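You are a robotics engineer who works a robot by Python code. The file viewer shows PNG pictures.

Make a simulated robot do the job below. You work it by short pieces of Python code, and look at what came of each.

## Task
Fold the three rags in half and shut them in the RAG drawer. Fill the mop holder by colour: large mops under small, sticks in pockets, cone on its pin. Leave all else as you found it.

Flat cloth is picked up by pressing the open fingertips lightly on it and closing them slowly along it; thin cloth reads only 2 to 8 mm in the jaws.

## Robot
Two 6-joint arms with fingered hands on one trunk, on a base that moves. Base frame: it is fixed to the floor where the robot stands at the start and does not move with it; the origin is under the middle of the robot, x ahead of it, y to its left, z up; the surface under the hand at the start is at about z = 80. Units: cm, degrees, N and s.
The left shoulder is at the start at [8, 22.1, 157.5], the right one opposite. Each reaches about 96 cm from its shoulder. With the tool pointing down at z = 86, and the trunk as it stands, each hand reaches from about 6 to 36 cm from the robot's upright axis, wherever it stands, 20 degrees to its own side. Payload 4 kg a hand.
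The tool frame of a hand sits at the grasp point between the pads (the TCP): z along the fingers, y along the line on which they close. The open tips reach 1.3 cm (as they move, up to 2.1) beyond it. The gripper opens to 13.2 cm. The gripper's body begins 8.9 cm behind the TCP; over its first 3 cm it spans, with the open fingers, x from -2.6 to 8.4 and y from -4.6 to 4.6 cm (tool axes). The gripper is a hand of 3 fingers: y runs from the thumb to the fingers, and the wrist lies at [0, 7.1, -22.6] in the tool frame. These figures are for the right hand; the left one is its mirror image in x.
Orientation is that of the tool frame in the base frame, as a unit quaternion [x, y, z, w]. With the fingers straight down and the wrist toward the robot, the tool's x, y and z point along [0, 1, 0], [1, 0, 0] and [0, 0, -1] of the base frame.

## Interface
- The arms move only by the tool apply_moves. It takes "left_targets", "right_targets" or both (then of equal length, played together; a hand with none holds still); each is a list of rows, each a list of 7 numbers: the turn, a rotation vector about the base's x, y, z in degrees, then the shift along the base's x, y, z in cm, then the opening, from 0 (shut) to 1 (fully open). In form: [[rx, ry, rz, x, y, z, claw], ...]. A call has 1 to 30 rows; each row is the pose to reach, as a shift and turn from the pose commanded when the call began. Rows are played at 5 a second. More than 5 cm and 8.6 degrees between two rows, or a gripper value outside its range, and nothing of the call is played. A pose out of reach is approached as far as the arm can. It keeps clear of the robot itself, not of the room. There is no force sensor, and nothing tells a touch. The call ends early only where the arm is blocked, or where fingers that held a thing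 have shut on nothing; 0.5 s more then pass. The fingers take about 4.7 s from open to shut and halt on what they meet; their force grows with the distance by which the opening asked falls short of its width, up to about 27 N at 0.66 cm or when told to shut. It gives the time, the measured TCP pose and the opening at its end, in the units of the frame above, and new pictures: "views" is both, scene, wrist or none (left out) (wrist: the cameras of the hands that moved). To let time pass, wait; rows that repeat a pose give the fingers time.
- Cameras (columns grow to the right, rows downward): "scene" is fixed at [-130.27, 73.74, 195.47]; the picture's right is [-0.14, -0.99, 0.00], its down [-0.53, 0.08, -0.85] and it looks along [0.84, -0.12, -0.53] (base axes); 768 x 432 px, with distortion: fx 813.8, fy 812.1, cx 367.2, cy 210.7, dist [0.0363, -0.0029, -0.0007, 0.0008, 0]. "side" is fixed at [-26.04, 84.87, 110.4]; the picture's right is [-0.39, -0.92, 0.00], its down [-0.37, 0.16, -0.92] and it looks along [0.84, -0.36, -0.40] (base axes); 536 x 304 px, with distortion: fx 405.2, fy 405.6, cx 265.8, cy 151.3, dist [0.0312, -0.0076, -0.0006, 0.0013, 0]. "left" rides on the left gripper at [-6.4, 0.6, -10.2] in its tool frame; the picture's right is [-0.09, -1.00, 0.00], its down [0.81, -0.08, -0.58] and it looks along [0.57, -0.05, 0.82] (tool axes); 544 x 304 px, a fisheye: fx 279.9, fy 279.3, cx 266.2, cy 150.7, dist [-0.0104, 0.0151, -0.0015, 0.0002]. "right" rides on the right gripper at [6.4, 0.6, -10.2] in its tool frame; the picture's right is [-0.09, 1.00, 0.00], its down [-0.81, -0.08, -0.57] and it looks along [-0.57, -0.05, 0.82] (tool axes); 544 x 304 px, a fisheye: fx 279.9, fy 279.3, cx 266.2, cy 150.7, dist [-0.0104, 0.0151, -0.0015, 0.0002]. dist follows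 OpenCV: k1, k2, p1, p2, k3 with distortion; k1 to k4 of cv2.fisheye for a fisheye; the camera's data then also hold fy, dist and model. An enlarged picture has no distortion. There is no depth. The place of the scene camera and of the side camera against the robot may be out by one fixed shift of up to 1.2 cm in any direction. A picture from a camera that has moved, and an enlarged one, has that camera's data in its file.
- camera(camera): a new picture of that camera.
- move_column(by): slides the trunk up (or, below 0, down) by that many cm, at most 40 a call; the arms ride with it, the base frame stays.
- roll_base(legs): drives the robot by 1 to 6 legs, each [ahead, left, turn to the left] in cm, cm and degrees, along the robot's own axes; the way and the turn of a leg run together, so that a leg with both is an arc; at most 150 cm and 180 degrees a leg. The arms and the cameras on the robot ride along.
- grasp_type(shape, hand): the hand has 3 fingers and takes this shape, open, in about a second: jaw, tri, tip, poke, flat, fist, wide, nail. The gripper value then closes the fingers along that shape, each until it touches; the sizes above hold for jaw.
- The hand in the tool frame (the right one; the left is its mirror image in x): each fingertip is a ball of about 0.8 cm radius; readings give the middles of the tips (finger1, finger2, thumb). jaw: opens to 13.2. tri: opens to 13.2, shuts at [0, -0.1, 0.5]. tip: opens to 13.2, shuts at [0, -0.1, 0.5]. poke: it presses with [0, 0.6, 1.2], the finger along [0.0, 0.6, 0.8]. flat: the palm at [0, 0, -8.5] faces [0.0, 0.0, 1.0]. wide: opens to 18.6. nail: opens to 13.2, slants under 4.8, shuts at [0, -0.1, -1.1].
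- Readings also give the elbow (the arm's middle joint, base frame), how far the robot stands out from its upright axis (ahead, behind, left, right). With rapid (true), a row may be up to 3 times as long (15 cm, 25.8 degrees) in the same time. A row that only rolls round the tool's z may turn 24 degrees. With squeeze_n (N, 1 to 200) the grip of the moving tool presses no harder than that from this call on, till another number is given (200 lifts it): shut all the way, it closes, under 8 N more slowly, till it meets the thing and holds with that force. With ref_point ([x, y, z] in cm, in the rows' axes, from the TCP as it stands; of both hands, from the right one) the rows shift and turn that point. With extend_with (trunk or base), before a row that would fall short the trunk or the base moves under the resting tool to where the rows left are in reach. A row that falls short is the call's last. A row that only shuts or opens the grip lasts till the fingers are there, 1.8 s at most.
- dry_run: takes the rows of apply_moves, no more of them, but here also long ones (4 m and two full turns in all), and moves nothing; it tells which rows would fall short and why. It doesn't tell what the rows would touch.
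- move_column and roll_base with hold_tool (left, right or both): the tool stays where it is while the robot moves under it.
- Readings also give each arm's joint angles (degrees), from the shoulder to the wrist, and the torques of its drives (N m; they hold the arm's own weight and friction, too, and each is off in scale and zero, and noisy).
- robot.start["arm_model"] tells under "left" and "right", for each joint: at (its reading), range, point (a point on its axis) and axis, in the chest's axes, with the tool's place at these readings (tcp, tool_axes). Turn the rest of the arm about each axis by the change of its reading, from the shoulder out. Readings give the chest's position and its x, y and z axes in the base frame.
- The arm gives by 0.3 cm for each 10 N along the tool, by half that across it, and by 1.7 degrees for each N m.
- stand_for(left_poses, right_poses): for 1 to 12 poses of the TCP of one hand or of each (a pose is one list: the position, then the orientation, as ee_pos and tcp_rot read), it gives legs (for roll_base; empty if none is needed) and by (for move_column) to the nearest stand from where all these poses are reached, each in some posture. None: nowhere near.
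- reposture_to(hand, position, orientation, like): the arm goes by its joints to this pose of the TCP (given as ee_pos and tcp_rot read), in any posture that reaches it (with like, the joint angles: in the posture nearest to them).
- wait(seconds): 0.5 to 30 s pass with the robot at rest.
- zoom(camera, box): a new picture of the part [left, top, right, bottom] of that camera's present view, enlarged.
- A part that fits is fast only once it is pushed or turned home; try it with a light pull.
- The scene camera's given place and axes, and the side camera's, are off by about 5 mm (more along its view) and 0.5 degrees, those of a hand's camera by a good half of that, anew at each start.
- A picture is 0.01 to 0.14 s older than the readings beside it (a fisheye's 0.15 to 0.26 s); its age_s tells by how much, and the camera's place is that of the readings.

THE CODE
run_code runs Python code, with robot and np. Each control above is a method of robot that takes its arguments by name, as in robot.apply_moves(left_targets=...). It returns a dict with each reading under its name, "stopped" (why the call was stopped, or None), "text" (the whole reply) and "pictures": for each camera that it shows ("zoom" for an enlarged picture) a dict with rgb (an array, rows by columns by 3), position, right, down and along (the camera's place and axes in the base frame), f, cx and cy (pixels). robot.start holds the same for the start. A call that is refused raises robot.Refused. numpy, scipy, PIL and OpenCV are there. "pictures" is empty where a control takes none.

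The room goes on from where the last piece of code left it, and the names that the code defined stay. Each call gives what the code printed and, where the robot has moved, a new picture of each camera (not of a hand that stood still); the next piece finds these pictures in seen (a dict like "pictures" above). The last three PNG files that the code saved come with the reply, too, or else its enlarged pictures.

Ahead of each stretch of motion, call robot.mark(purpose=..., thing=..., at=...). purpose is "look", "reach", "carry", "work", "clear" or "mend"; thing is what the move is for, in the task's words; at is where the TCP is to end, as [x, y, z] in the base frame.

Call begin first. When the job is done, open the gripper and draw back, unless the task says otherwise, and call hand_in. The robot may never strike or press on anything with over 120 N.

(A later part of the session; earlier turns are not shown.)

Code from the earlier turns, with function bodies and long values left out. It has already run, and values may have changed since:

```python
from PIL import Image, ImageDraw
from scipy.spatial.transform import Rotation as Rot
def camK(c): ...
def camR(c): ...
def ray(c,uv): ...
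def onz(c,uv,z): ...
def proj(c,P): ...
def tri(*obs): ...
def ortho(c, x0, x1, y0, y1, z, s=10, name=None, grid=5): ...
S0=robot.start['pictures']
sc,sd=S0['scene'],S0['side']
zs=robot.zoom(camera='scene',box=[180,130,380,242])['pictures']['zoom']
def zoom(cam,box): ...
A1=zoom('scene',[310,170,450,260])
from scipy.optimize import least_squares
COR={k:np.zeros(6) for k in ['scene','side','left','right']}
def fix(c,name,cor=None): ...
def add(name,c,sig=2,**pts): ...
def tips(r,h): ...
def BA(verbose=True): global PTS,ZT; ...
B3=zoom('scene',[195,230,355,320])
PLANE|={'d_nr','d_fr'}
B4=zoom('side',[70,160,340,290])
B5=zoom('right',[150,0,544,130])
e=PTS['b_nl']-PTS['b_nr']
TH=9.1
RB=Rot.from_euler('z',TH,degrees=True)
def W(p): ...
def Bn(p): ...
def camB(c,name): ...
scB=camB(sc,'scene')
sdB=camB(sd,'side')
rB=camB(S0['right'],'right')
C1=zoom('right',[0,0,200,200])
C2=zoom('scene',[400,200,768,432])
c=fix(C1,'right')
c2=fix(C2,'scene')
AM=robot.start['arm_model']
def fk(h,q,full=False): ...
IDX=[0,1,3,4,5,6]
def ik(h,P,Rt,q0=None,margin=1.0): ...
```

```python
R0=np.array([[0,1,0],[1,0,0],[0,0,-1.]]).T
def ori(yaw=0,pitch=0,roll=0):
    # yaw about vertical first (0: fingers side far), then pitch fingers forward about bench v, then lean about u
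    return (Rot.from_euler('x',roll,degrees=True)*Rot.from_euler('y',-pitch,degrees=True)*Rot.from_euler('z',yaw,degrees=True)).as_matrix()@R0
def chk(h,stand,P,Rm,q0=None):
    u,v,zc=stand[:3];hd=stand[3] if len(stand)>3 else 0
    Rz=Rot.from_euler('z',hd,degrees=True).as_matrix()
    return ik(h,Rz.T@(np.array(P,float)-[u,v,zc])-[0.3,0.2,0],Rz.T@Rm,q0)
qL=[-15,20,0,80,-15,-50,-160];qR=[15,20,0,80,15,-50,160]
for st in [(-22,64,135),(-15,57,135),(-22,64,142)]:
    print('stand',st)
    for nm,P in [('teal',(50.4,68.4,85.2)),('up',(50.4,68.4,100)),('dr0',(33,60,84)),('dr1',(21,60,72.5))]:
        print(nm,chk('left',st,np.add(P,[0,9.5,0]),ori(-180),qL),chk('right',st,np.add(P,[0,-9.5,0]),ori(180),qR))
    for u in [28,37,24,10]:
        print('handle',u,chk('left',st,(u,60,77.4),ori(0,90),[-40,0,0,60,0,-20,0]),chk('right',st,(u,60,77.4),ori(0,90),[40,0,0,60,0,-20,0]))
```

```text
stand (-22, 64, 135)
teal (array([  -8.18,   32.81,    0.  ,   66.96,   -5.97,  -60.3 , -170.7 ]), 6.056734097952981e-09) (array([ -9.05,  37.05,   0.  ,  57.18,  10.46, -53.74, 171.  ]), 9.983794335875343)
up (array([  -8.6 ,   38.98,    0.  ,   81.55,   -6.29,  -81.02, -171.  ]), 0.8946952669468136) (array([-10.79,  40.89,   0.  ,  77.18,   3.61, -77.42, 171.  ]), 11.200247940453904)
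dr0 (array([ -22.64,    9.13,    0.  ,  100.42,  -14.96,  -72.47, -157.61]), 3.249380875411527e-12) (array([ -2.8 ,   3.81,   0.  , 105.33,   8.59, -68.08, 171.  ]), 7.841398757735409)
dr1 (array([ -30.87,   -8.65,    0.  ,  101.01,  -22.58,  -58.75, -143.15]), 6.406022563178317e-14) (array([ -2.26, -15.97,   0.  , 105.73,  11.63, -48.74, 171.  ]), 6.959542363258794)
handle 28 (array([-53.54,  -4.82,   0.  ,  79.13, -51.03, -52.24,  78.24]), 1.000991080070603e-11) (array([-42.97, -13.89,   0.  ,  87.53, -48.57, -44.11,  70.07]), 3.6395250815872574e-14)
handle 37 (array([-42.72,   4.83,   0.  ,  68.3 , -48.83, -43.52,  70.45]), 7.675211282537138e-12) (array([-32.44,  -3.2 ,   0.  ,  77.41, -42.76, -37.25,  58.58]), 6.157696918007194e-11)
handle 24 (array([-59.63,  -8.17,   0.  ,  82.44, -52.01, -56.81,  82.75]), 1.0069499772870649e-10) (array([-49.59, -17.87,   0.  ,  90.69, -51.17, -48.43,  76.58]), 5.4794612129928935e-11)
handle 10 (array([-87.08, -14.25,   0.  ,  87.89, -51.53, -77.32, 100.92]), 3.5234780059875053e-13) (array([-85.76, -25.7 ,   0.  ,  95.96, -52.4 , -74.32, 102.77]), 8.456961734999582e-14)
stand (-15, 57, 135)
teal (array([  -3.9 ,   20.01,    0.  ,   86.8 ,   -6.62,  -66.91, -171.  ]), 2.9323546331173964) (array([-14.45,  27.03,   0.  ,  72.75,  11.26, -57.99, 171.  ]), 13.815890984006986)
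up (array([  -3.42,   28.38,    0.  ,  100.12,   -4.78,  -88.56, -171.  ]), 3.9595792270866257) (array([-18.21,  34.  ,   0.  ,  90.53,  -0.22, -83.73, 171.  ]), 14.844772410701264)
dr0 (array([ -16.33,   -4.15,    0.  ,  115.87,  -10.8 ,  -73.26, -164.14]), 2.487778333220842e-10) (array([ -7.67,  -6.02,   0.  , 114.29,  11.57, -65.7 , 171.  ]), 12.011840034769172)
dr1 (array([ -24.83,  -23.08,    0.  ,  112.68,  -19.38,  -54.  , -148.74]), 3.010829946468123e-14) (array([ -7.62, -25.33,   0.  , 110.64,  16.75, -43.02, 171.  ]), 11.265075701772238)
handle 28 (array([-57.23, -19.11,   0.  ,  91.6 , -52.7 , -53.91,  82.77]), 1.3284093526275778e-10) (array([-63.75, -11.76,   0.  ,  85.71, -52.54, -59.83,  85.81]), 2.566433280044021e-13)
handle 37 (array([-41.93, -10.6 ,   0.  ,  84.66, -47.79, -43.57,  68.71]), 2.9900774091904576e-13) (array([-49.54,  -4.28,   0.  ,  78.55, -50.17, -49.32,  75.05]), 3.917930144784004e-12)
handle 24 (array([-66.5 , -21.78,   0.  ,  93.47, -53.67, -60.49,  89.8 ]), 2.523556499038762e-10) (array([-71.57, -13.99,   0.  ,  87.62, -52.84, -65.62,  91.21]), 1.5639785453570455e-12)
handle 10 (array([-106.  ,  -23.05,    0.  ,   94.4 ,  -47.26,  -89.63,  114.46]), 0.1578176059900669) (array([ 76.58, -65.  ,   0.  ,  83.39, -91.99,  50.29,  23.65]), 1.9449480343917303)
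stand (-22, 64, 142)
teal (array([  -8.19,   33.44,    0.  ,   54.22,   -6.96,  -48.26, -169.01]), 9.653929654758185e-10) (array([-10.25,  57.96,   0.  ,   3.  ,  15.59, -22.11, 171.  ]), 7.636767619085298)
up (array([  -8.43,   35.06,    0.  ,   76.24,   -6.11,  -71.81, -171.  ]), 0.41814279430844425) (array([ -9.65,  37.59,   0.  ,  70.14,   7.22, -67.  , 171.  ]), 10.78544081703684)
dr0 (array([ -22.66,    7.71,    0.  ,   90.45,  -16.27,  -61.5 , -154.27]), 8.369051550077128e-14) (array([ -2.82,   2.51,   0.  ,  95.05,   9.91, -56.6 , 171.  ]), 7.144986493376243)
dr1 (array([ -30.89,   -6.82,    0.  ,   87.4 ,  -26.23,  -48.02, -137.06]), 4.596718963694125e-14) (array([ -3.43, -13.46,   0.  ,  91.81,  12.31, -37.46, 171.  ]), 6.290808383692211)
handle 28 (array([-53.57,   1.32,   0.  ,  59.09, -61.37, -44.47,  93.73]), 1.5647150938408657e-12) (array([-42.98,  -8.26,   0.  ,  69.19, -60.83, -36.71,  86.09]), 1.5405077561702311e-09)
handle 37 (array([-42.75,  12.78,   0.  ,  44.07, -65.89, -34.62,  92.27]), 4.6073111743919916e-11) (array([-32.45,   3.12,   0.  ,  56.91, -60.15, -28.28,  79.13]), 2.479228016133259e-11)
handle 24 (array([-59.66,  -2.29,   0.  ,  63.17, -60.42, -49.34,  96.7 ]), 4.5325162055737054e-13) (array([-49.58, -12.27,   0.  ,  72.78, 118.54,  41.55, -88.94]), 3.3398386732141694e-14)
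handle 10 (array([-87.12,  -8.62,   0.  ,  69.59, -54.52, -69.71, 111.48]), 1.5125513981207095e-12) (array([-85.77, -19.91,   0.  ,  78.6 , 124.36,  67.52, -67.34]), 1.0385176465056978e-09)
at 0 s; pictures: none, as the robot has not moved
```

```python
from scipy.spatial.transform import Slerp
RBm=RB.as_matrix()
CMD={};LAST=robot.start
def pose(r,h): return Bn(r[h+'_ee_pos']),RBm.T@Rot.from_quat(r[h+'_tcp_rot']).as_matrix()
def sync(r,hands=('left','right')):
    for h in hands:
        P,R=pose(r,h);CMD[h]=[P,R,CMD[h][2] if h in CMD else 1.0]
sync(LAST)
def stand(r=None):
    r=r or LAST;x,y,hd=r['robot x, y, heading'];p=Bn([x,y,0]);return np.array([p[0],p[1],r['chest position'][2],hd-TH])
def ang(A,B): return np.degrees(np.linalg.norm(Rot.from_matrix(A@B.T).as_rotvec()))
def plan(wps,v=4.6,w=8.0,blend=4.0,ease=True,cv=0.12,start=None):
    # wps: hand -> list of (P,R,claw[,v]); None keeps the former value
    start=start or CMD;H=list(wps);K=len(wps[H[0]]);N={};V=np.full(K,float(v))
    for h in H:
        L=[list(start[h])]
        for k,wp in enumerate(wps[h]):
            L.append([np.array(wp[0],float) if wp[0] is not None else L[-1][0],wp[1] if wp[1] is not None else L[-1][1],wp[2] if wp[2] is not None else L[-1][2]])
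            if len(wp)>3: V[k]=wp[3]
        N[h]=L
    d=np.array([max(max(np.linalg.norm(N[h][k+1][0]-N[h][k][0])/V[k],ang(N[h][k+1][1],N[h][k][1])/w,abs(N[h][k+1][2]-N[h][k][2])/cv,1e-3) for h in H) for k in range(K)])
    t=np.r_[0,np.cumsum(d)];T=t[-1]
    if ease and T>1.5:
        n=int(np.ceil(T+1.5));sp=np.ones(n);sp[0]=0.55;sp[-1]=0.3;sp[-2]=min(sp[-2],0.68)
        while sp.sum()<T: sp=np.insert(sp,1,1.0)
        ts=np.cumsum(sp)/sp.sum()*T
    else:
        n=max(1,int(np.ceil(T-1e-6)));ts=np.arange(1,n+1)/n*T
    ts[-1]=T;out={}
    for h in H:
        P=np.array([a[0] for a in N[h]]);sl=Slerp(t,Rot.from_matrix([a[1] for a in N[h]]));C=[a[2] for a in N[h]]
        lin=lambda s:np.array([np.interp(s,t,P[:,i]) for i in range(3)])
        L=[]
        for s in ts:
            p=lin(s)
            for k in range(1,K):
                l0=np.linalg.norm(P[k]-P[k-1]);l1=np.linalg.norm(P[k+1]-P[k])
                if min(l0,l1)<1e-3 or blend<=0: continue
                a=d[k-1]*min(.5,blend/l0);b=d[k]*min(.5,blend/l1)
                if t[k]-a<s<t[k]+b:
                    e=s-(t[k]-a)
                    x=e/(2*a) if abs(a-b)<1e-9 else (-a+np.sqrt(a*a+(b-a)*e))/(b-a)
                    p=(1-x)**2*lin(t[k]-a)+2*x*(1-x)*P[k]+x*x*lin(t[k]+b)
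            L.append([p,sl(min(s,T)).as_matrix(),float(np.interp(s,t,C))])
        out[h]=L
    return out
def torows(h,L):
    P0,Rs,_=CMD[h];rows=[];prev=np.zeros(3)
    for p,R,c in L:
        rv=Rot.from_matrix(RBm@R@Rs.T@RBm.T).as_rotvec();a=np.linalg.norm(rv)
        if a>1e-6:
            alt=rv/a*(a-2*np.pi)
            if np.linalg.norm(alt-prev)<np.linalg.norm(rv-prev): rv=alt
        prev=rv;rows.append([float(x) for x in np.r_[np.degrees(rv),W(p-P0),np.clip(c,0,1)]])
    return rows
def joints(pl,st=None,q0=None,every=3):
    st=stand() if st is None else st;res={}
    for h,L in pl.items():
        q=np.array(LAST[h+'_joint angles'] if q0 is None else q0[h]);Q=[];E=[]
        for p,R,c in L:
            q,e=chk(h,st,p,R,q);Q.append(q);E.append(e)
        Q=np.array(Q);res[h]=q
        print(h,len(L),'rows maxerr %.2f'%max(E),'maxstep %.0f'%(np.abs(np.diff(Q,axis=0)).max() if len(Q)>1 else 0),'min',Q.min(0)[IDX].round(),'max',Q.max(0)[IDX].round(),'end',q[IDX].round())
    return res
def dry(pl):
    r=robot.dry_run(**{h+'_targets':torows(h,L[:30]) for h,L in pl.items()});print(r['text'][:600])
def show(r,hands=('left','right')):
    for h in hands:
        P,R=pose(r,h);print(h,'P',P,'dP',P-CMD[h][0],'dang %.1f'%ang(R,CMD[h][1]),'w',r[h+'_width'],'q',r[h+'_joint angles'],'tq',r[h+'_joint torques'])
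    print('t',r['clock'],'stand',stand(r),'stopped',r['stopped'])
def run(pl,quiet=False,**kw):
    global LAST
    n=len(next(iter(pl.values())))
    for i in range(0,n,30):
        r=robot.apply_moves(**{h+'_targets':torows(h,L[i:i+30]) for h,L in pl.items()},**kw);LAST=r
        for h,L in pl.items(): CMD[h]=list(L[i:i+30][-1])
        if r['stopped']:
            show(r,pl.keys());print(r['text'][:500]);sync(r,pl.keys());raise RuntimeError('stopped: '+str(r['stopped']))
    if not quiet: show(r,pl.keys())
    return r
def mark(purpose,thing,at): robot.mark(purpose=purpose,thing=thing,at=[float(x) for x in W(at)])
def drive(u,v,hd=0,**kw):
    global LAST
    s=stand();d=Rot.from_euler('z',-s[3],degrees=True).apply([u-s[0],v-s[1],0])
    r=robot.roll_base(legs=[[float(d[0]),float(d[1]),float(hd-s[3])]],**kw);LAST=r;sync(r);show(r);return r
def column(z):
    global LAST
    r=robot.move_column(by=float(z-stand()[2]));LAST=r;sync(r);show(r);return r
def rel(P,R,st_from,st_to):
    # pose that rides to (P,R) when the robot goes from st_from to st_to
    A=Rot.from_euler('z',st_from[3]-st_to[3],degrees=True).as_matrix()
    return A@(np.array(P,float)-st_to[:3])+st_from[:3],A@R
S1=np.array([-21,12.4,139,0]);s0=stand();print(s0,CMD)
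PL,RL=rel((24,60,77.4),ori(0,90),s0,S1);PR,RR=rel((42,2.9,99),ori(175),s0,S1)
print(PL,PR)
pl=plan({'left':[(CMD['left'][0]+[-1,0,7],None,0.9),((CMD['left'][0]+PL)/2+[0,0,6],Rot.from_euler('z',-9.1,degrees=True).as_matrix()@ori(0,45),0.6),(PL,RL,0.27)],
         'right':[(CMD['right'][0]+[-1,-2,5],ori(3,5),0.9),((CMD['right'][0]+PR)/2+[0,-3,0],ori(85),0.65),(PR,RR,0.4)]})
joints(pl);dry(pl)
```

```text
[ -0.03  -0.02 157.49  -9.  ] {'left': [array([37.  , 40.33, 85.58]), array([[ 0.16,  0.99, -0.  ],
       [ 0.99, -0.16, -0.  ],
       [-0.  , -0.  , -1.  ]]), 1.0], 'right': [array([41.6 , -1.84, 91.53]), array([[ 0.16,  0.99,  0.  ],
       [ 0.99, -0.16,  0.  ],
       [ 0.  ,  0.  , -1.  ]]), 1.0]}
[51.86 39.95 95.89] [ 60.7  -19.26 117.49]
left 24 rows maxerr 0.75 maxstep 7 min [  39.  -12.   74.  -27. -114.  -91.] max [ 61.   1. 103.  56. -53. -42.] end [ 61.  -7.  74.  56. -53. -91.]
right 24 rows maxerr 8.20 maxstep 11 min [ -35.   12.   67.  -42. -114. -163.] max [-15.  24.  98.  20. -84.  34.] end [ -15.   24.   98.  -13.  -84. -163.]
right hand would fall short: row 1, 2, 3, 4, 5, 6, 7, 8, 9, 10, 11, 12, 13, 14, 15, 16, 17, 18, 19, 20, 21, 22, 23, 24 (row 1: joint 5 at its end (1 is at the shoulder); short by 1.5 cm and 3.0 degrees; another posture of the arm reaches the last pose; with extend_with the robot looks for a place from which the rows are in reach)
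left fingertips at the last pose, as now bent (base frame): [[45.3, 46.4, 103.4], [45.3, 48.8, 103.4], [45.2, 47.6, 88.5]]
right fingertips at the last pose, as now bent (base frame): [[55.4, -10.1, 117.1], [55.6, -7.7, 117.1], [70.4, -10.2, 117.1]]
at 0 s; pictures: scene, side
```

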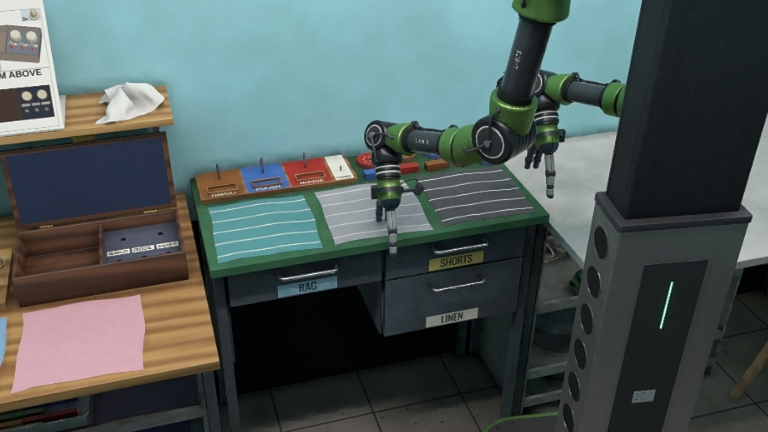

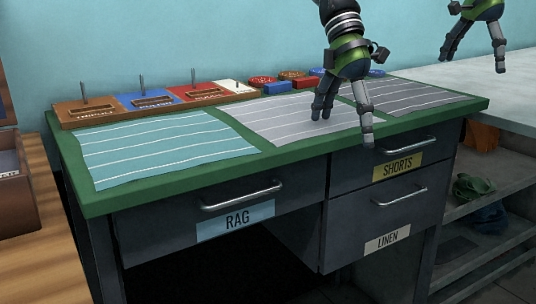

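```python
pl=plan({'left':[(CMD['left'][0]+[0,0,6],ori(-9.1,4),0.95),((CMD['left'][0]+PL)/2+[0,0,6],Rot.from_euler('z',-9.1,degrees=True).as_matrix()@ori(0,48),0.6),(PL,RL,0.27)],
         'right':[(CMD['right'][0]+[1.5,-2,3.5],ori(0,14),0.95),((CMD['right'][0]+PR)/2+[0,-3,-2],ori(85,20),0.65),(PR,RR,0.4)]})
joints(pl);dry(pl)
```

```text
left 25 rows maxerr 0.00 maxstep 7 min [  39.  -13.   74.  -25. -112.  -91.] max [ 61.   1. 103.  56. -53. -41.] end [ 61.  -7.  74.  56. -53. -91.]
right 25 rows maxerr 3.16 maxstep 10 min [ -35.    8.   68.  -44. -114. -163.] max [-15.  24. 101.  20. -83.  35.] end [ -15.   24.   98.  -13.  -84. -163.]
right hand would fall short: row 3, 4, 5, 6, 7, 8, 9, 10, 11, 12, 13, 14, 15, 16, 17, 18, 19, 20, 21, 22, 23, 24, 25 (row 3: joint 5 at its end (1 is at the shoulder); short by 1.0 cm and 3.0 degrees; another posture of the arm reaches the last pose; with extend_with the robot looks for a place from which the rows are in reach)
left fingertips at the last pose, as now bent (base frame): [[45.3, 46.4, 103.4], [45.3, 48.8, 103.4], [45.2, 47.6, 88.5]]
right fingertips at the last pose, as now bent (base frame): [[55.4, -10.1, 117.1], [55.6, -7.7, 117.1], [70.4, -10.2, 117.1]]
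at 0 s; pictures: scene, side
```

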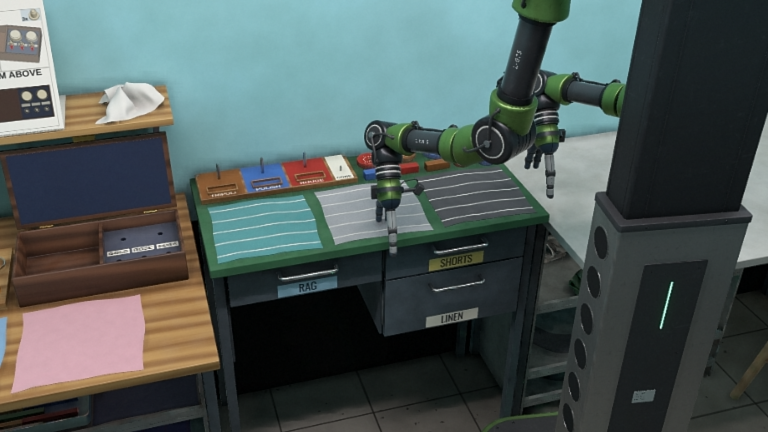

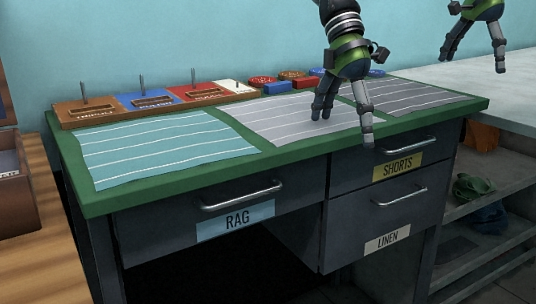

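```python
def fkB(h,q,st=None,full=False):
    st=stand() if st is None else st;Rz=Rot.from_euler('z',st[3],degrees=True).as_matrix()
    p,R,pts=fk(h,q,True);o=np.array(st[:3])
    if full: return Rz@(p+[.3,.2,0])+o,Rz@R,(pts+[.3,.2,0])@Rz.T+o
    return Rz@(p+[.3,.2,0])+o,Rz@R
qa=np.array(LAST['right_joint angles']);qb=chk('right',s0,PR,RR,[-15,24,0,98,-13,-84,-163])[0]
wr=[fkB('right',qa+(qb-qa)*f) for f in (0.15,0.4,0.7)]
print([w[0] for w in wr])
Rz=Rot.from_euler('z',-9.1,degrees=True).as_matrix()
Pm=(CMD['left'][0]+PL)/2
pl=plan({'left':[(CMD['left'][0]+[0,0,6.5],Rz@ori(0,6),0.95),(CMD['left'][0]*.7+PL*.3+[0,0,8],Rz@ori(0,32),0.7),(CMD['left'][0]*.35+PL*.65+[0,0,5],Rz@ori(0,62),0.5),(PL,RL,0.27)],
         'right':[(*wr[0],0.95),(*wr[1],0.75),(*wr[2],0.55),(PR,RR,0.4)]})
joints(pl);dry(pl)
print(np.array([a[0] for a in pl['left']])[:8])
```

```text
[array([48.35,  1.11, 95.26]), array([ 54.8 ,   2.61, 103.57]), array([ 57.19,  -3.8 , 110.75])]
left 27 rows maxerr 0.00 maxstep 6 min [  39.  -13.   74.  -25. -112.  -91.] max [ 61.   1. 105.  56. -53. -41.] end [ 61.  -7.  74.  56. -53. -91.]
right 27 rows maxerr 0.10 maxstep 8 min [ -33.   18.   64.  -13. -114. -163.] max [-15.  25.  98.  22. -84.  33.] end [ -15.   24.   98.  -13.  -84. -163.]
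every row is in reach
left fingertips at the last pose, as now bent (base frame): [[45.3, 46.4, 103.4], [45.3, 48.8, 103.4], [45.2, 47.6, 88.5]]
right fingertips at the last pose, as now bent (base frame): [[55.4, -10.1, 117.1], [55.6, -7.7, 117.1], [70.4, -10.2, 117.1]]
[[37.   40.33 86.49]
 [37.   40.33 88.14]
 [37.05 40.32 89.73]
 [37.29 40.32 91.05]
 [37.7  40.31 92.16]
 [38.22 40.29 93.11]
 [38.83 40.28 93.94]
 [39.51 40.26 94.66]]
at 0 s; pictures: scene, side
```

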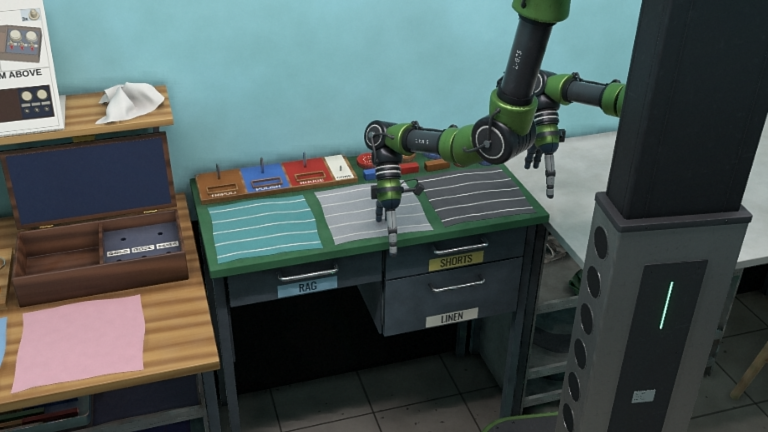

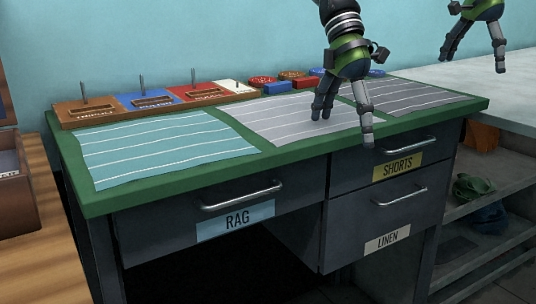

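```python
mark('reach','RAG drawer handle',(24,60,77.4))
r=run(pl)
print(r['left_fingertips'],r['right_fingertips'])
D1=zoom('scene',[340,125,520,205])
D2=zoom('side',[235,50,405,110])
```

```text
left P [51.72 39.87 96.01] dP [-0.14 -0.08  0.12] dang 0.3 w 3.66 q [61.0, -7.6, 0.0, 75.2, 55.8, -53.8, -90.3] tq [0.55, 6.47, 0.74, 4.36, 0.82, 0.02, 0.02]
right P [ 60.59 -19.34 117.54] dP [-0.11 -0.07  0.05] dang 0.4 w 5.22 q [-15.4, 24.0, 0.0, 99.0, -13.1, -85.2, -162.9] tq [0.18, 16.98, -0.11, 7.29, -0.02, 0.36, -0.05]
t 6.8 stand [ -0.03  -0.02 157.49  -9.  ] stopped None
[[-1.21, 2.56, 0.58], [1.27, 2.54, 0.43], [0.04, -2.81, 0.43]] [[1.18, 3.48, 0.55], [-1.16, 3.43, 0.58], [-0.04, -3.62, 0.34]]
at 7 s; pictures: scene, right, left, side, 027_zoom.png, 028_zoom.png
```

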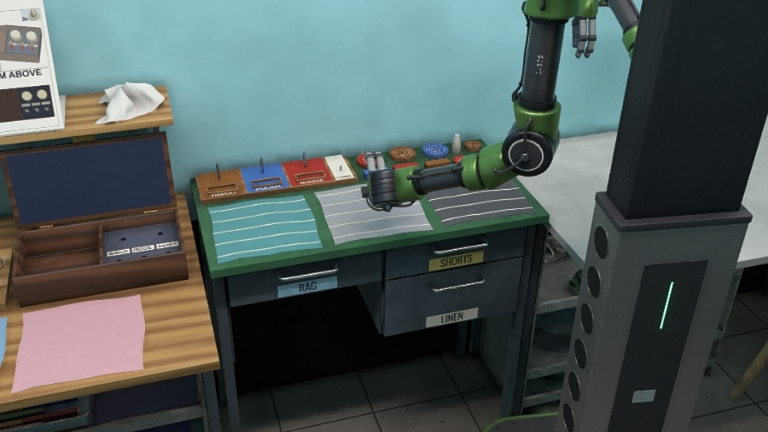

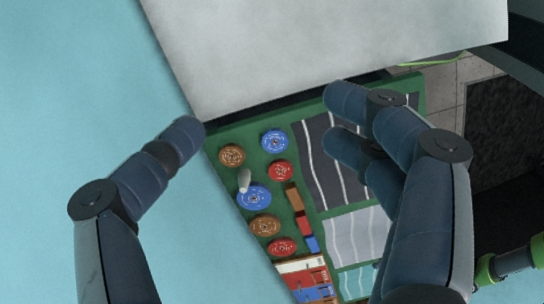

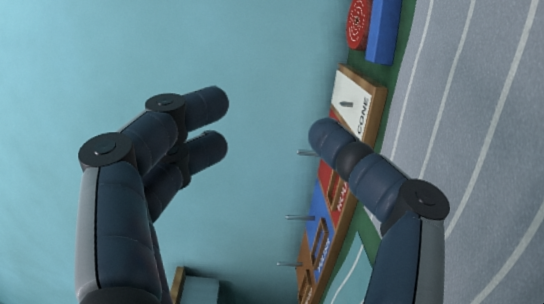

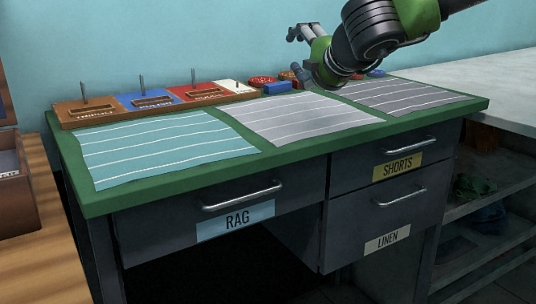

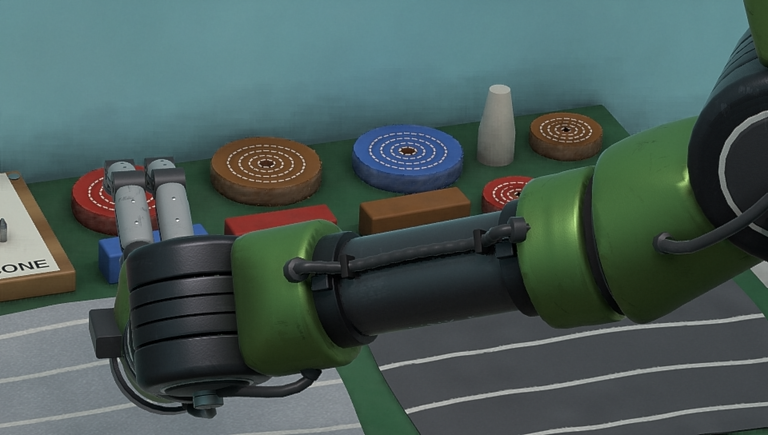

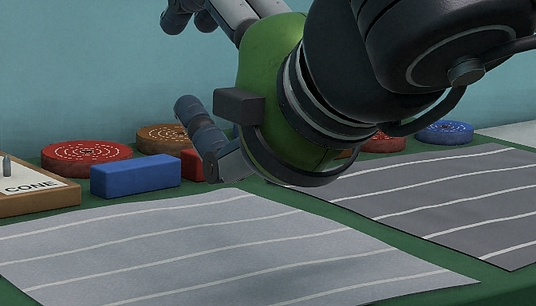

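```python
def camT(c,name,r):
    d=fix(c,name);p=np.array(r[name+'_ee_pos']);R=Rot.from_quat(r[name+'_tcp_rot']).as_matrix()
    d['position']=R.T@(d['position']-p)
    for k in ['right','down','along']: d[k]=R.T@d[k]
    return d
def onplane(c,uv,ax,val):
    d=np.atleast_2d(ray(c,uv));o=np.array(c['position'],float)
    p=o+d*((val-o[ax])/d[:,ax])[:,None];return p[0] if len(p)==1 else p
lt=camT(seen['left'],'left',LAST);rt=camT(seen['right'],'right',LAST)
print('left knuckles',onplane(lt,[(165,101),(105,148)],0,-2.2),onplane(lt,[(422,197)],0,-1.1),'tip',onplane(lt,(212,103),0,-1.2),onplane(lt,(325,135),0,0))
print('right knuckles',onplane(rt,[(386,98),(445,143)],0,2.2),onplane(rt,[(93,198)],0,1.1))
lt0=camT(S0['left'],'left',robot.start);print('open',onplane(lt0,[(95,106),(76,156)],0,-2.2))
E1=zoom('right',[200,115,340,270])
E2=zoom('left',[250,50,420,304])
E3=zoom('left',[300,0,420,130])
```

```text
left knuckles [[-2.2   3.66 -1.94]
 [-2.2   4.49 -4.88]] [-1.1  -4.85 -4.75] tip [-1.2   2.36  0.13] [ 0.   -2.67  0.28]
right knuckles [[ 2.2   4.16 -2.08]
 [ 2.2   4.87 -4.89]] [ 1.1  -5.4  -4.93]
open [[-2.2   6.21 -2.57]
 [-2.2   5.22 -5.39]]
at 7 s; pictures: 030_zoom.png, 031_zoom.png, 032_zoom.png
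```

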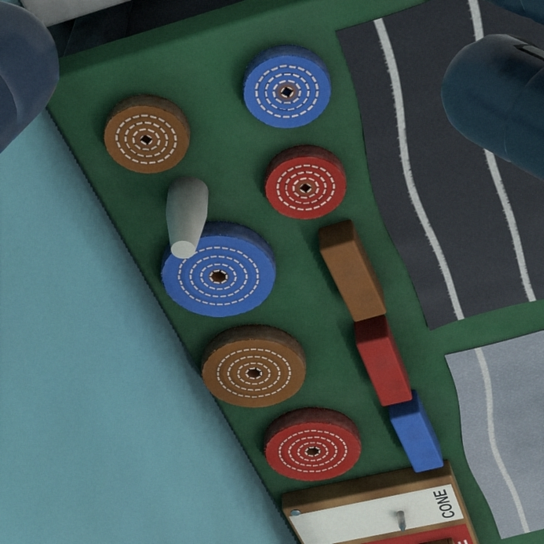

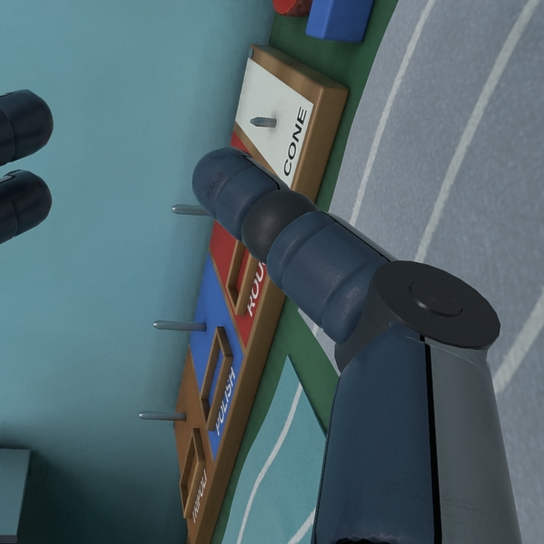

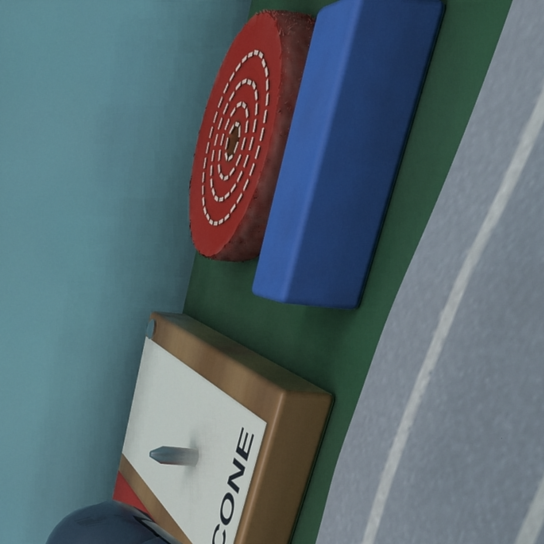

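```python
add('right',E1,1.5,sT=(146,139),sB=(287,91),sR=(306,187),lB=(219,276),lT=(254,373),lR=(313,451),cone=(183,248),pC_t=(403,529),pC_b=(400,513),d_fr=(336,30),d_fl=(429,329),g_fr=(444,355))
add('scene',D1,1.5,lT=(267,163),lB=(407,151),sT=(565,129),sR=(517,193),cone=(499,89))
add('side',D2,1.5,lR=(86,151),sB=(444,127),d_fr=(496,143),g_nr=(481,284),d_nl=(509,271),pC_t=(5,155),pC_b=(7,175))
add('left',E2,1.5,pR_t=(171,209),pB_t=(153,325),pB_b=(206,326),pT_t=(138,415),pT_b=(186,416),pC_t=(249,121),pC_b=(276,123),t_fr=(288,354))
add('left',E3,2.5,lR=(233,142),pC_t=(149,454),pC_b=(198,457))
add('scene',A1,2,d_fl=(547,35))
PLANE|={'d_fl','g_fr'}
BA(False);print(ZT,COR)
for n in PTS: print(n,Bn(PTS[n]))
r=drive(-21,12.4,0)
```

```text
res side d_fr [-2.69 -1.07]
84.13929274824159 {'scene': array([-0.27, -0.28, -0.42,  0.4 ,  0.19, -0.34]), 'side': array([-0.08,  0.04,  0.07,  0.46,  0.29,  0.31]), 'left': array([-0.36,  0.06, -0.07, -0.09,  0.05, -0.08]), 'right': array([ 0.06,  0.16, -0.09,  0.  ,  0.24,  0.27])}
b_nl [35.14 83.28 84.52]
b_nl2 [36.02 83.35 82.07]
b_nr [35.88 -2.48 83.83]
b_nr2 [35.89 -2.54 81.69]
cone [74.43  7.39 89.13]
dBL [39.6  79.33 69.94]
d_fl [63.17 24.36 84.17]
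d_fr [62.45 -0.6  84.13]
d_nl [37.93 25.26 84.13]
d_nr [37.24  0.46 84.16]
g_fl [63.22 52.41 84.17]
g_fr [62.79 27.46 84.14]
g_nl [38.09 53.3  84.14]
g_nr [37.39 28.46 84.13]
hL [36.91 66.86 77.61]
hLb [39.05 67.19 77.75]
hR [37.1  53.34 77.33]
hRb [39.73 53.05 77.35]
lB [74.72 13.69 85.26]
lBL [40.33 67.55 69.57]
lBR [39.61 52.67 69.98]
lR [74.55 33.48 85.24]
lT [75.72 23.32 85.33]
lTL [40.21 67.51 73.26]
lTR [39.83 52.55 73.38]
pB_b [75.08 63.8  85.58]
pB_t [74.98 63.83 90.33]
pC_b [70.18 43.16 85.56]
pC_t [70.21 43.18 87.16]
pR_b [74.96 51.98 85.52]
pR_t [74.82 52.04 90.38]
pT_b [75.19 75.61 85.56]
pT_t [75.02 75.6  90.36]
sB [66.12  1.74 85.04]
sR [67.26  8.72 85.11]
sT [74.87  2.11 85.11]
t_fl [63.58 80.41 84.12]
t_fr [62.88 55.43 84.1 ]
t_nl [38.41 81.33 84.15]
t_nr [37.69 56.42 84.12]
left P [22.87 58.41 95.94] dP [0. 0. 0.] dang 0.0 w 3.66 q [61.0, -7.4, 0.0, 74.6, 56.3, -53.6, -90.8] tq [1.27, 6.05, 1.09, 4.92, 0.82, -0.08, 0.03]
right P [ 41.09   1.37 117.51] dP [0. 0. 0.] dang 0.0 w 5.22 q [-15.4, 24.1, 0.0, 98.8, -13.1, -85.2, -162.9] tq [-0.21, 16.88, 0.02, 7.46, -0.08, 0.36, -0.01]
t 9.5 stand [-22.13  10.67 157.49   0.3 ] stopped None
at 10 s; pictures: scene, right, left, side
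```

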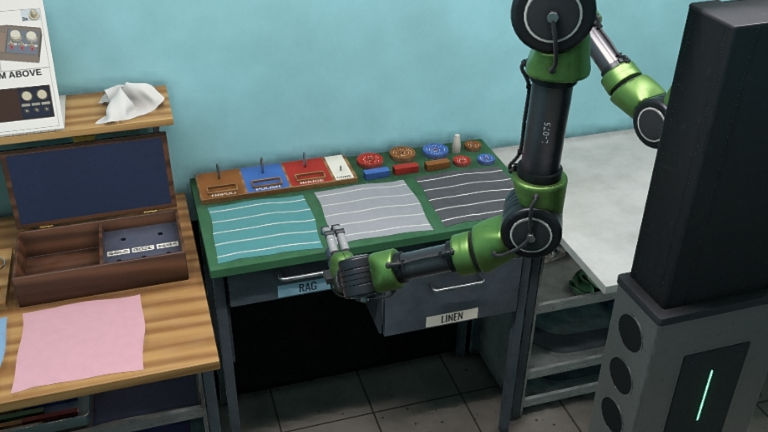

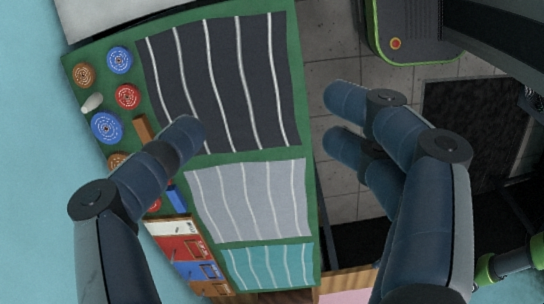

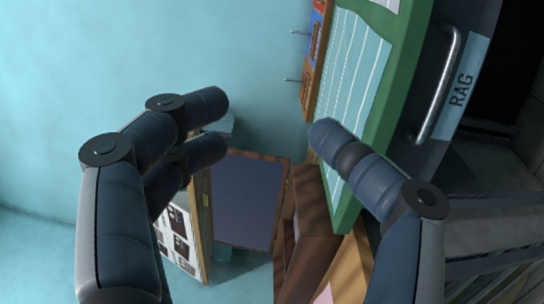

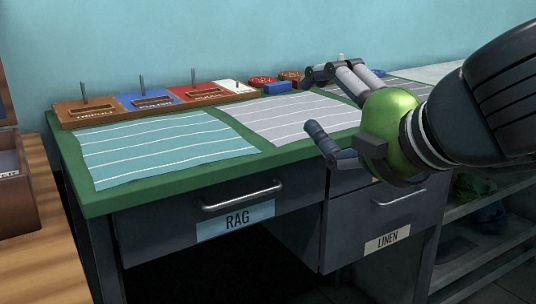

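```python
def overlay(c,name,fn,pts=None,extra=None,lab=True):
    cc=fix(c,name);I=Image.fromarray(c['rgb'].copy());d=ImageDraw.Draw(I)
    P=dict(PTS if pts is None else {k:PTS[k] for k in pts})
    if extra: P.update({k:W(v) for k,v in extra.items()})
    for k,p in P.items():
        if (p-cc['position'])@cc['along']<1: continue
        u=proj(cc,p)
        if 0<=u[0]<I.width and 0<=u[1]<I.height:
            d.ellipse([u[0]-1.5,u[1]-1.5,u[0]+1.5,u[1]+1.5],fill=(255,0,255))
            if lab: d.text((u[0]+4,u[1]+2),k,fill=(255,255,0))
    I.save(fn)
F1=zoom('right',[60,0,330,270]);F2=zoom('left',[330,0,520,190]);F3=zoom('scene',[340,125,520,205])
overlay(F1,'right','a.png');overlay(F2,'left','b.png');overlay(F3,'scene','c.png',lab=False)
```

```text
at 10 s; pictures: a.png, b.png, c.png
```

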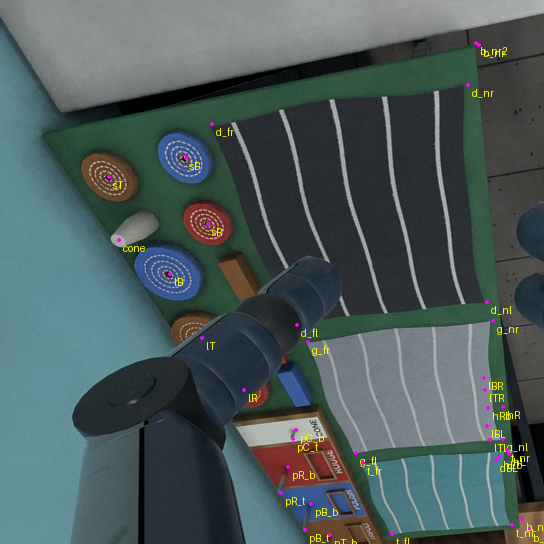

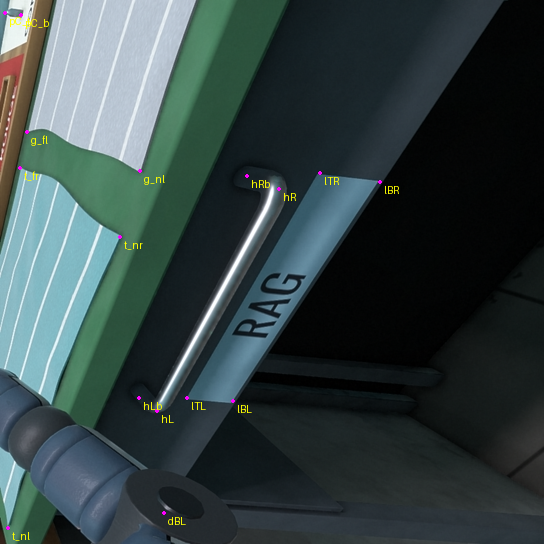

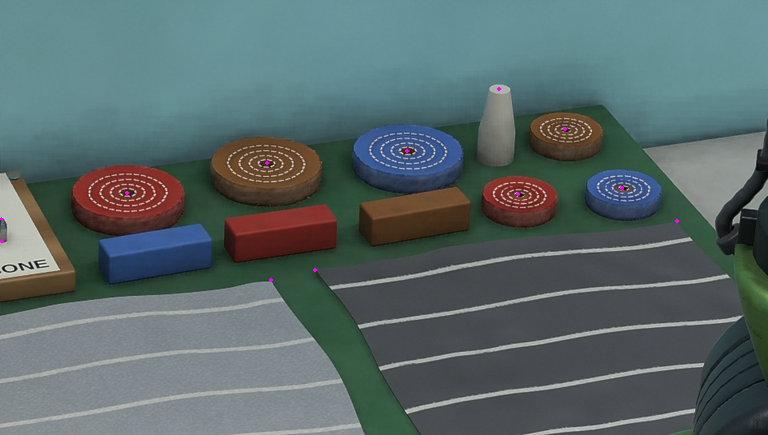

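```python
add('left',F2,1.5,lTR=(319,172),lBR=(380,181),lTL=(187,398),lBL=(233,402),t_nr=(120,236),g_nl=(139,170))
add('right',F1,1.5,sT=(109,177),sB=(185,157),sR=(207,223),lB=(168,274),cone=(117,240),d_fr=(212,124),d_nr=(467,86),d_nl=(486,302),g_nr=(492,322))
add('scene',F3,1.5,lR=(127,193),sB=(623,187),g_fr=(271,280),d_fl=(315,269),d_fr=(677,222))
r=column(139)
G1=zoom('left',[200,0,400,304])
overlay(G1,'left','a.png')
```

```text
left P [22.8  58.37 77.55] dP [0. 0. 0.] dang 0.0 w 3.66 q [60.9, -7.5, 0.0, 74.9, 56.2, -53.7, -90.6] tq [0.71, 7.05, 0.62, 4.77, 0.87, 0.07, 0.0]
right P [40.97  1.41 99.17] dP [0. 0. 0.] dang 0.0 w 5.22 q [-15.5, 24.1, 0.0, 99.0, -13.2, -85.4, -162.9] tq [-0.37, 16.87, -0.06, 6.73, -0.13, 0.5, 0.01]
t 12.3 stand [-22.12  10.67 138.99   0.3 ] stopped None
at 12 s; pictures: scene, right, left, side, a.png
```

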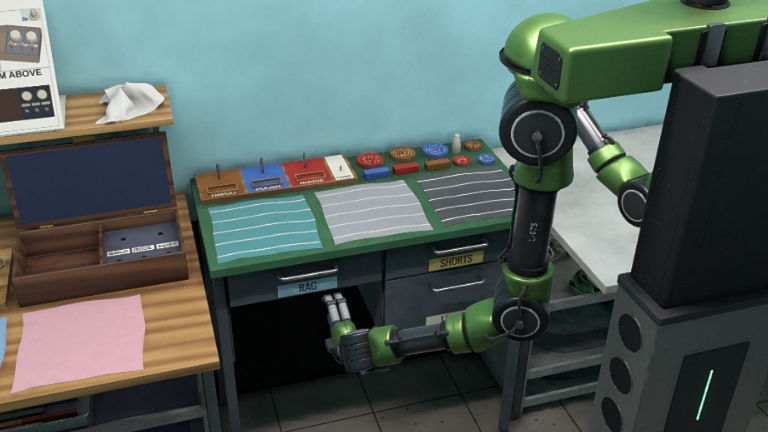

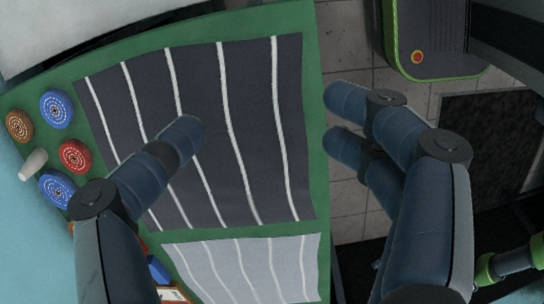

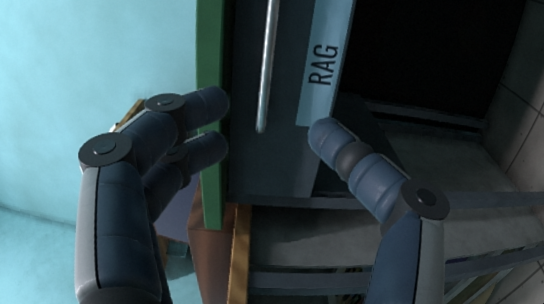

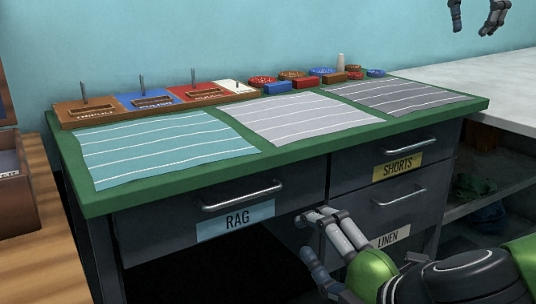

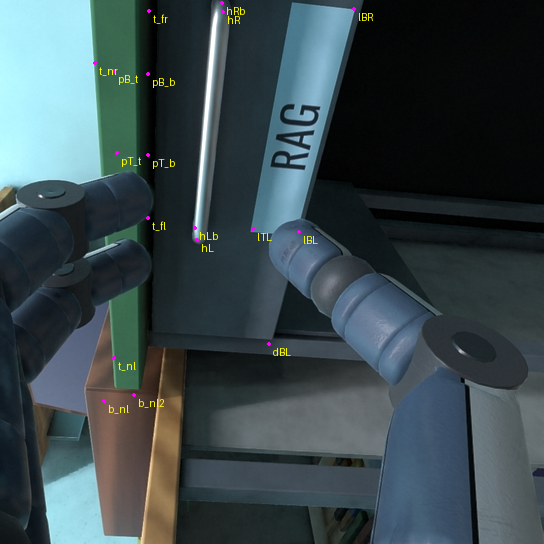

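```python
def fitline(obs,x0):
    def f(x):
        r=[]
        for c,uv in obs:
            d=ray(c,uv);o=c['position'];n=np.array([d[2],-d[0]]);n/=np.linalg.norm(n)
            r.append(n@(x-np.array([o[0],o[2]])))
        return r
    s=least_squares(f,x0);return s.x,np.round(s.fun,2)
BA(False)
g1=camB(G1,'left');f2=camB(F2,'left');b3=camB(B3,'scene');b4=camB(B4,'side')
print('bar',fitline([(g1,(218,30)),(g1,(200,220)),(f2,(268,210)),(f2,(170,392)),(b3,(440,238)),(b3,(660,201)),(b4,(285,118)),(b4,(405,82))],[37,77]))
print('lower edge',fitline([(g1,(136,10)),(g1,(139,380)),(f2,(289,3)),(f2,(100,410)),(b3,(100,231)),(b3,(700,131)),(b4,(60,134)),(b4,(500,12))],[36,81]))
print('upper edge',fitline([(g1,(92,10)),(g1,(114,380)),(b3,(100,198)),(b3,(700,102)),(b4,(60,104))],[36,84]))
for n in ['lTL','lTR','lBL','lBR']: print(Bn(PTS[n]))
print(ZT)
```

```text
res side d_fr [-2.63 -0.82]
bar (array([36.7 , 77.51]), array([-0.  ,  0.01,  0.06,  0.06,  0.  , -0.1 ,  0.04, -0.07]))
lower edge (array([36.4 , 81.64]), array([ 0.01, -0.01, -0.17,  0.16,  0.09, -0.11,  0.07, -0.03]))
upper edge (array([36.12, 83.78]), array([-0.03,  0.  ,  0.09, -0.25,  0.18]))
[40.12 67.49 73.36]
[39.83 52.53 73.43]
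[40.18 67.53 69.69]
[39.63 52.62 69.99]
84.15433039206779
at 12 s; pictures: none, as the robot has not moved
```

```python
Rh=ori(0,96)
mark('reach','RAG drawer handle',(37.2,60.1,77.4))
pl=plan({'left':[((31,60.1,77.3),Rh,0.21,3.5),((37.2,60.1,77.35),Rh,0.21,2.0)]})
joints(pl)
r=run(pl)
```

```text
left 7 rows maxerr 0.00 maxstep 7 min [  44.   -5.   45.   59.  -51. -100.] max [ 58.  13.  71.  75. -37. -91.] end [  44.   13.   45.   75.  -37. -100.]
left P [37.06 60.17 77.23] dP [-0.14  0.07 -0.12] dang 0.3 w 2.71 q [44.3, 12.0, 0.0, 46.8, 73.5, -37.0, -98.3] tq [0.28, 14.68, 0.98, 4.45, 0.8, -0.18, 0.05]
t 14.0 stand [-22.12  10.67 139.     0.3 ] stopped None
at 14 s; pictures: scene, left, side
```

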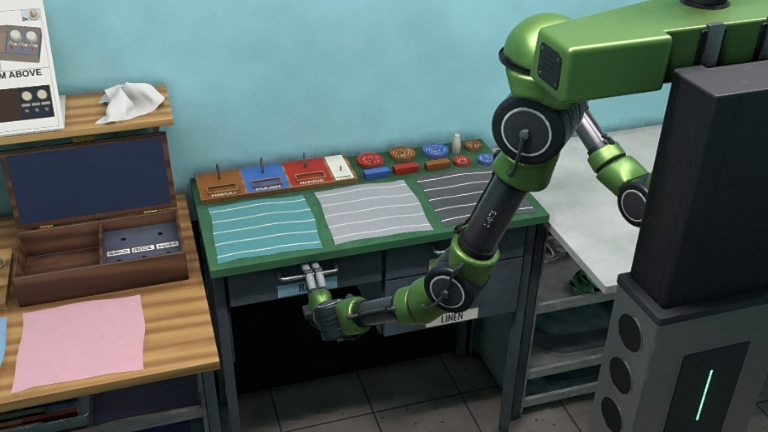

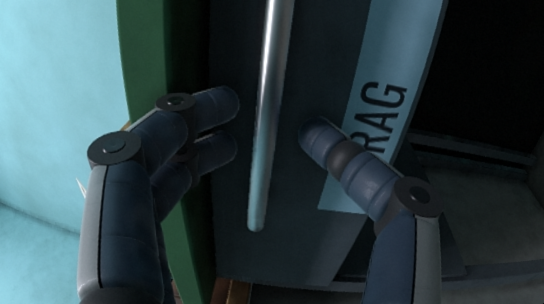

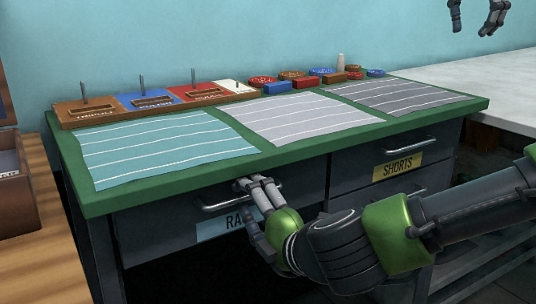

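```python
def grip(hands,c,n=1,**kw):
    return run({h:[[CMD[h][0],CMD[h][1],c]]*n for h in hands},**kw)
mark('work','RAG drawer',(20.2,60.1,77.4))
r=grip(['left'],0.0,squeeze_n=20)
print(r['left_fingertips'])
pl=plan({'left':[((20.2,60.1,77.4),Rh,0.0,2.0)]})
joints(pl)
r=run(pl)
```

```text
left P [37.25 60.19 77.24] dP [ 0.05  0.09 -0.11] dang 0.3 w 0.21 q [44.2, 12.1, 0.0, 46.7, 73.3, -36.9, -98.0] tq [1.26, 12.59, 0.63, 4.29, 0.79, -0.13, 0.04]
t 15.6 stand [-22.11  10.67 139.     0.3 ] stopped None
[[-1.24, 0.27, 0.22], [1.28, 0.32, 0.2], [-0.05, -0.19, -0.04]]
left 11 rows maxerr 0.00 maxstep 4 min [  45.   -4.   47.   66.  -57. -104.] max [ 67.  12.  66.  74. -38. -98.] end [  67.   -4.   66.   66.  -57. -104.]
left P [20.28 60.16 77.26] dP [ 0.08  0.06 -0.14] dang 0.3 w 0.0 q [68.0, -4.7, 0.0, 67.2, 65.2, -57.7, -103.4] tq [1.4, 6.2, 0.98, 3.61, 0.85, -0.53, -0.03]
t 18.4 stand [-22.12  10.67 139.     0.3 ] stopped None
at 18 s; pictures: scene, left, side
```

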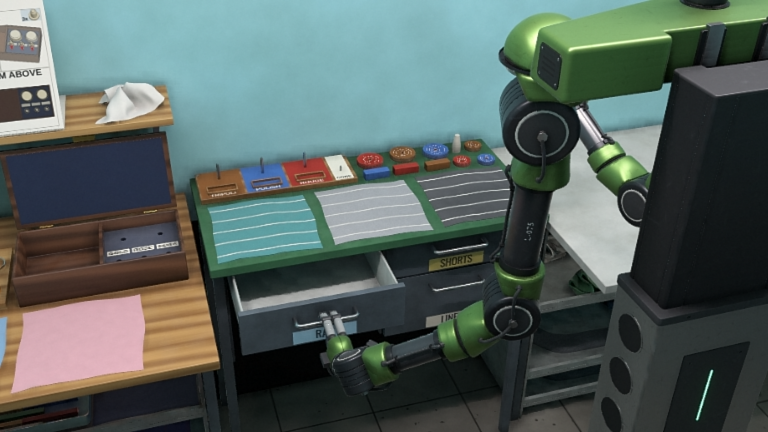

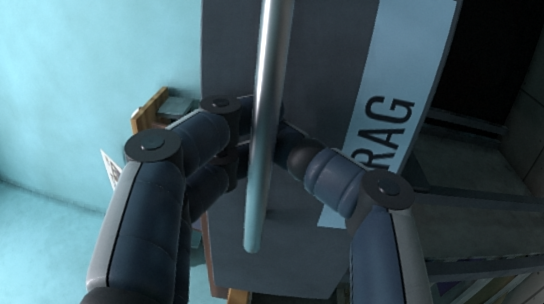

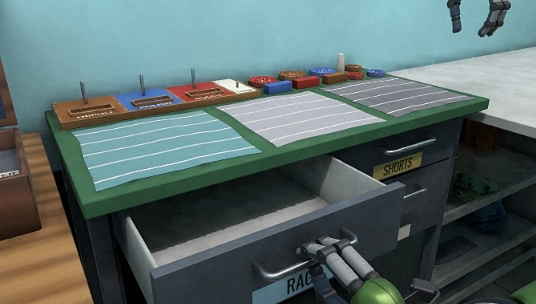

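```python
H1=zoom('side',[100,130,420,304]);H2=zoom('scene',[215,240,420,365])
def bright(c,fn,g=0.5): Image.fromarray((255*(c['rgb']/255.)**g).astype('u1')).save(fn)
bright(H1,'a.png',.6);bright(H2,'b.png',.6)
```

```text
at 18 s; pictures: a.png, b.png
```

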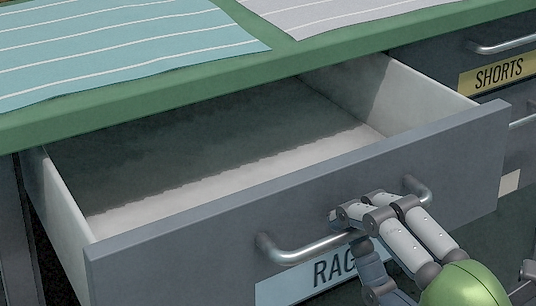

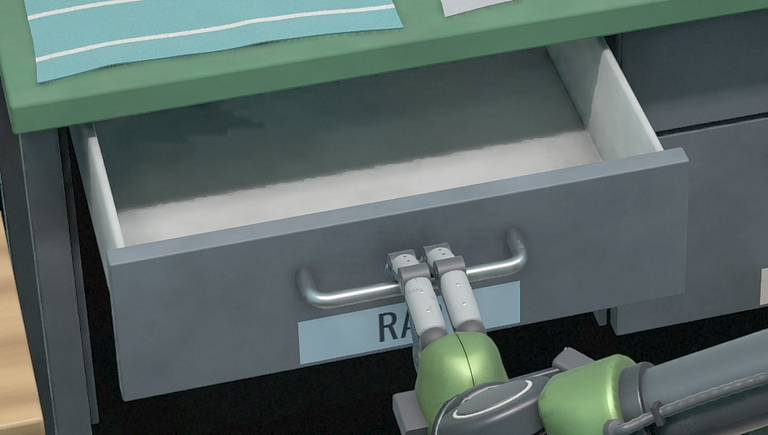

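```python
h1=camB(H1,'side');h2=camB(H2,'scene')
print('front top L',tri((h1,(91,259)),(h2,(110,265))),'R',tri((h1,(512,104)),(h2,(688,160))))
print('inner top L',tri((h1,(84,248)),(h2,(107,251))),'R',tri((h1,(499,98)),(h2,(683,148))))
print('bottom R',tri((h1,(496,211)),(h2,(685,293))))
print('label TL',tri((h1,(254,285)),(h2,(298,322))))
def fitlineU(obs,x0):
    def f(x):
        r=[]
        for c,uv in obs:
            d=ray(c,uv);o=c['position'];n=np.array([d[2],-d[1]]);n/=np.linalg.norm(n)
            r.append(n@(x-np.array([o[1],o[2]])))
        return r
    s=least_squares(f,x0);return s.x,np.round(s.fun,2)
print('floor/right wall',fitlineU([(h1,(299,78)),(h1,(383,136)),(h2,(547,48)),(h2,(602,159))],[43,71]))
print('right wall top',fitlineU([(h1,(390,57)),(h1,(475,103)),(h2,(604,40)),(h2,(660,149))],[43,79]))
print('left wall top',fitlineU([(h1,(45,150)),(h1,(95,240)),(h2,(92,124)),(h2,(123,245))],[78,79]))
print('floor seen to',onz(h1,(299,78),71),onz(h2,(547,48),71),onz(h1,(50,148),71))
```

```text
front top L (array([21.43, 79.44, 81.67]), [0.05, 0.05]) R (array([21.76, 41.21, 81.14]), [0.03, 0.03])
inner top L (array([23.2 , 79.36, 81.29]), [0.01, 0.01]) R (array([23.37, 41.  , 80.94]), [0.05, 0.05])
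bottom R (array([21.88, 41.03, 69.52]), [0.06, 0.06])
label TL (array([22.15, 67.71, 73.38]), [0.04, 0.04])
floor/right wall (array([42.22, 70.58]), array([-0.1 ,  0.1 , -0.09,  0.09]))
right wall top (array([41.96, 79.98]), array([-0.06,  0.06, -0.12,  0.12]))
left wall top (array([78.09, 80.2 ]), array([-0.1 ,  0.1 , -0.08,  0.07]))
floor seen to [53.41 42.54 71.  ] [50.17 42.29 71.  ] [53.6  74.51 71.  ]
at 18 s; pictures: none, as the robot has not moved
```

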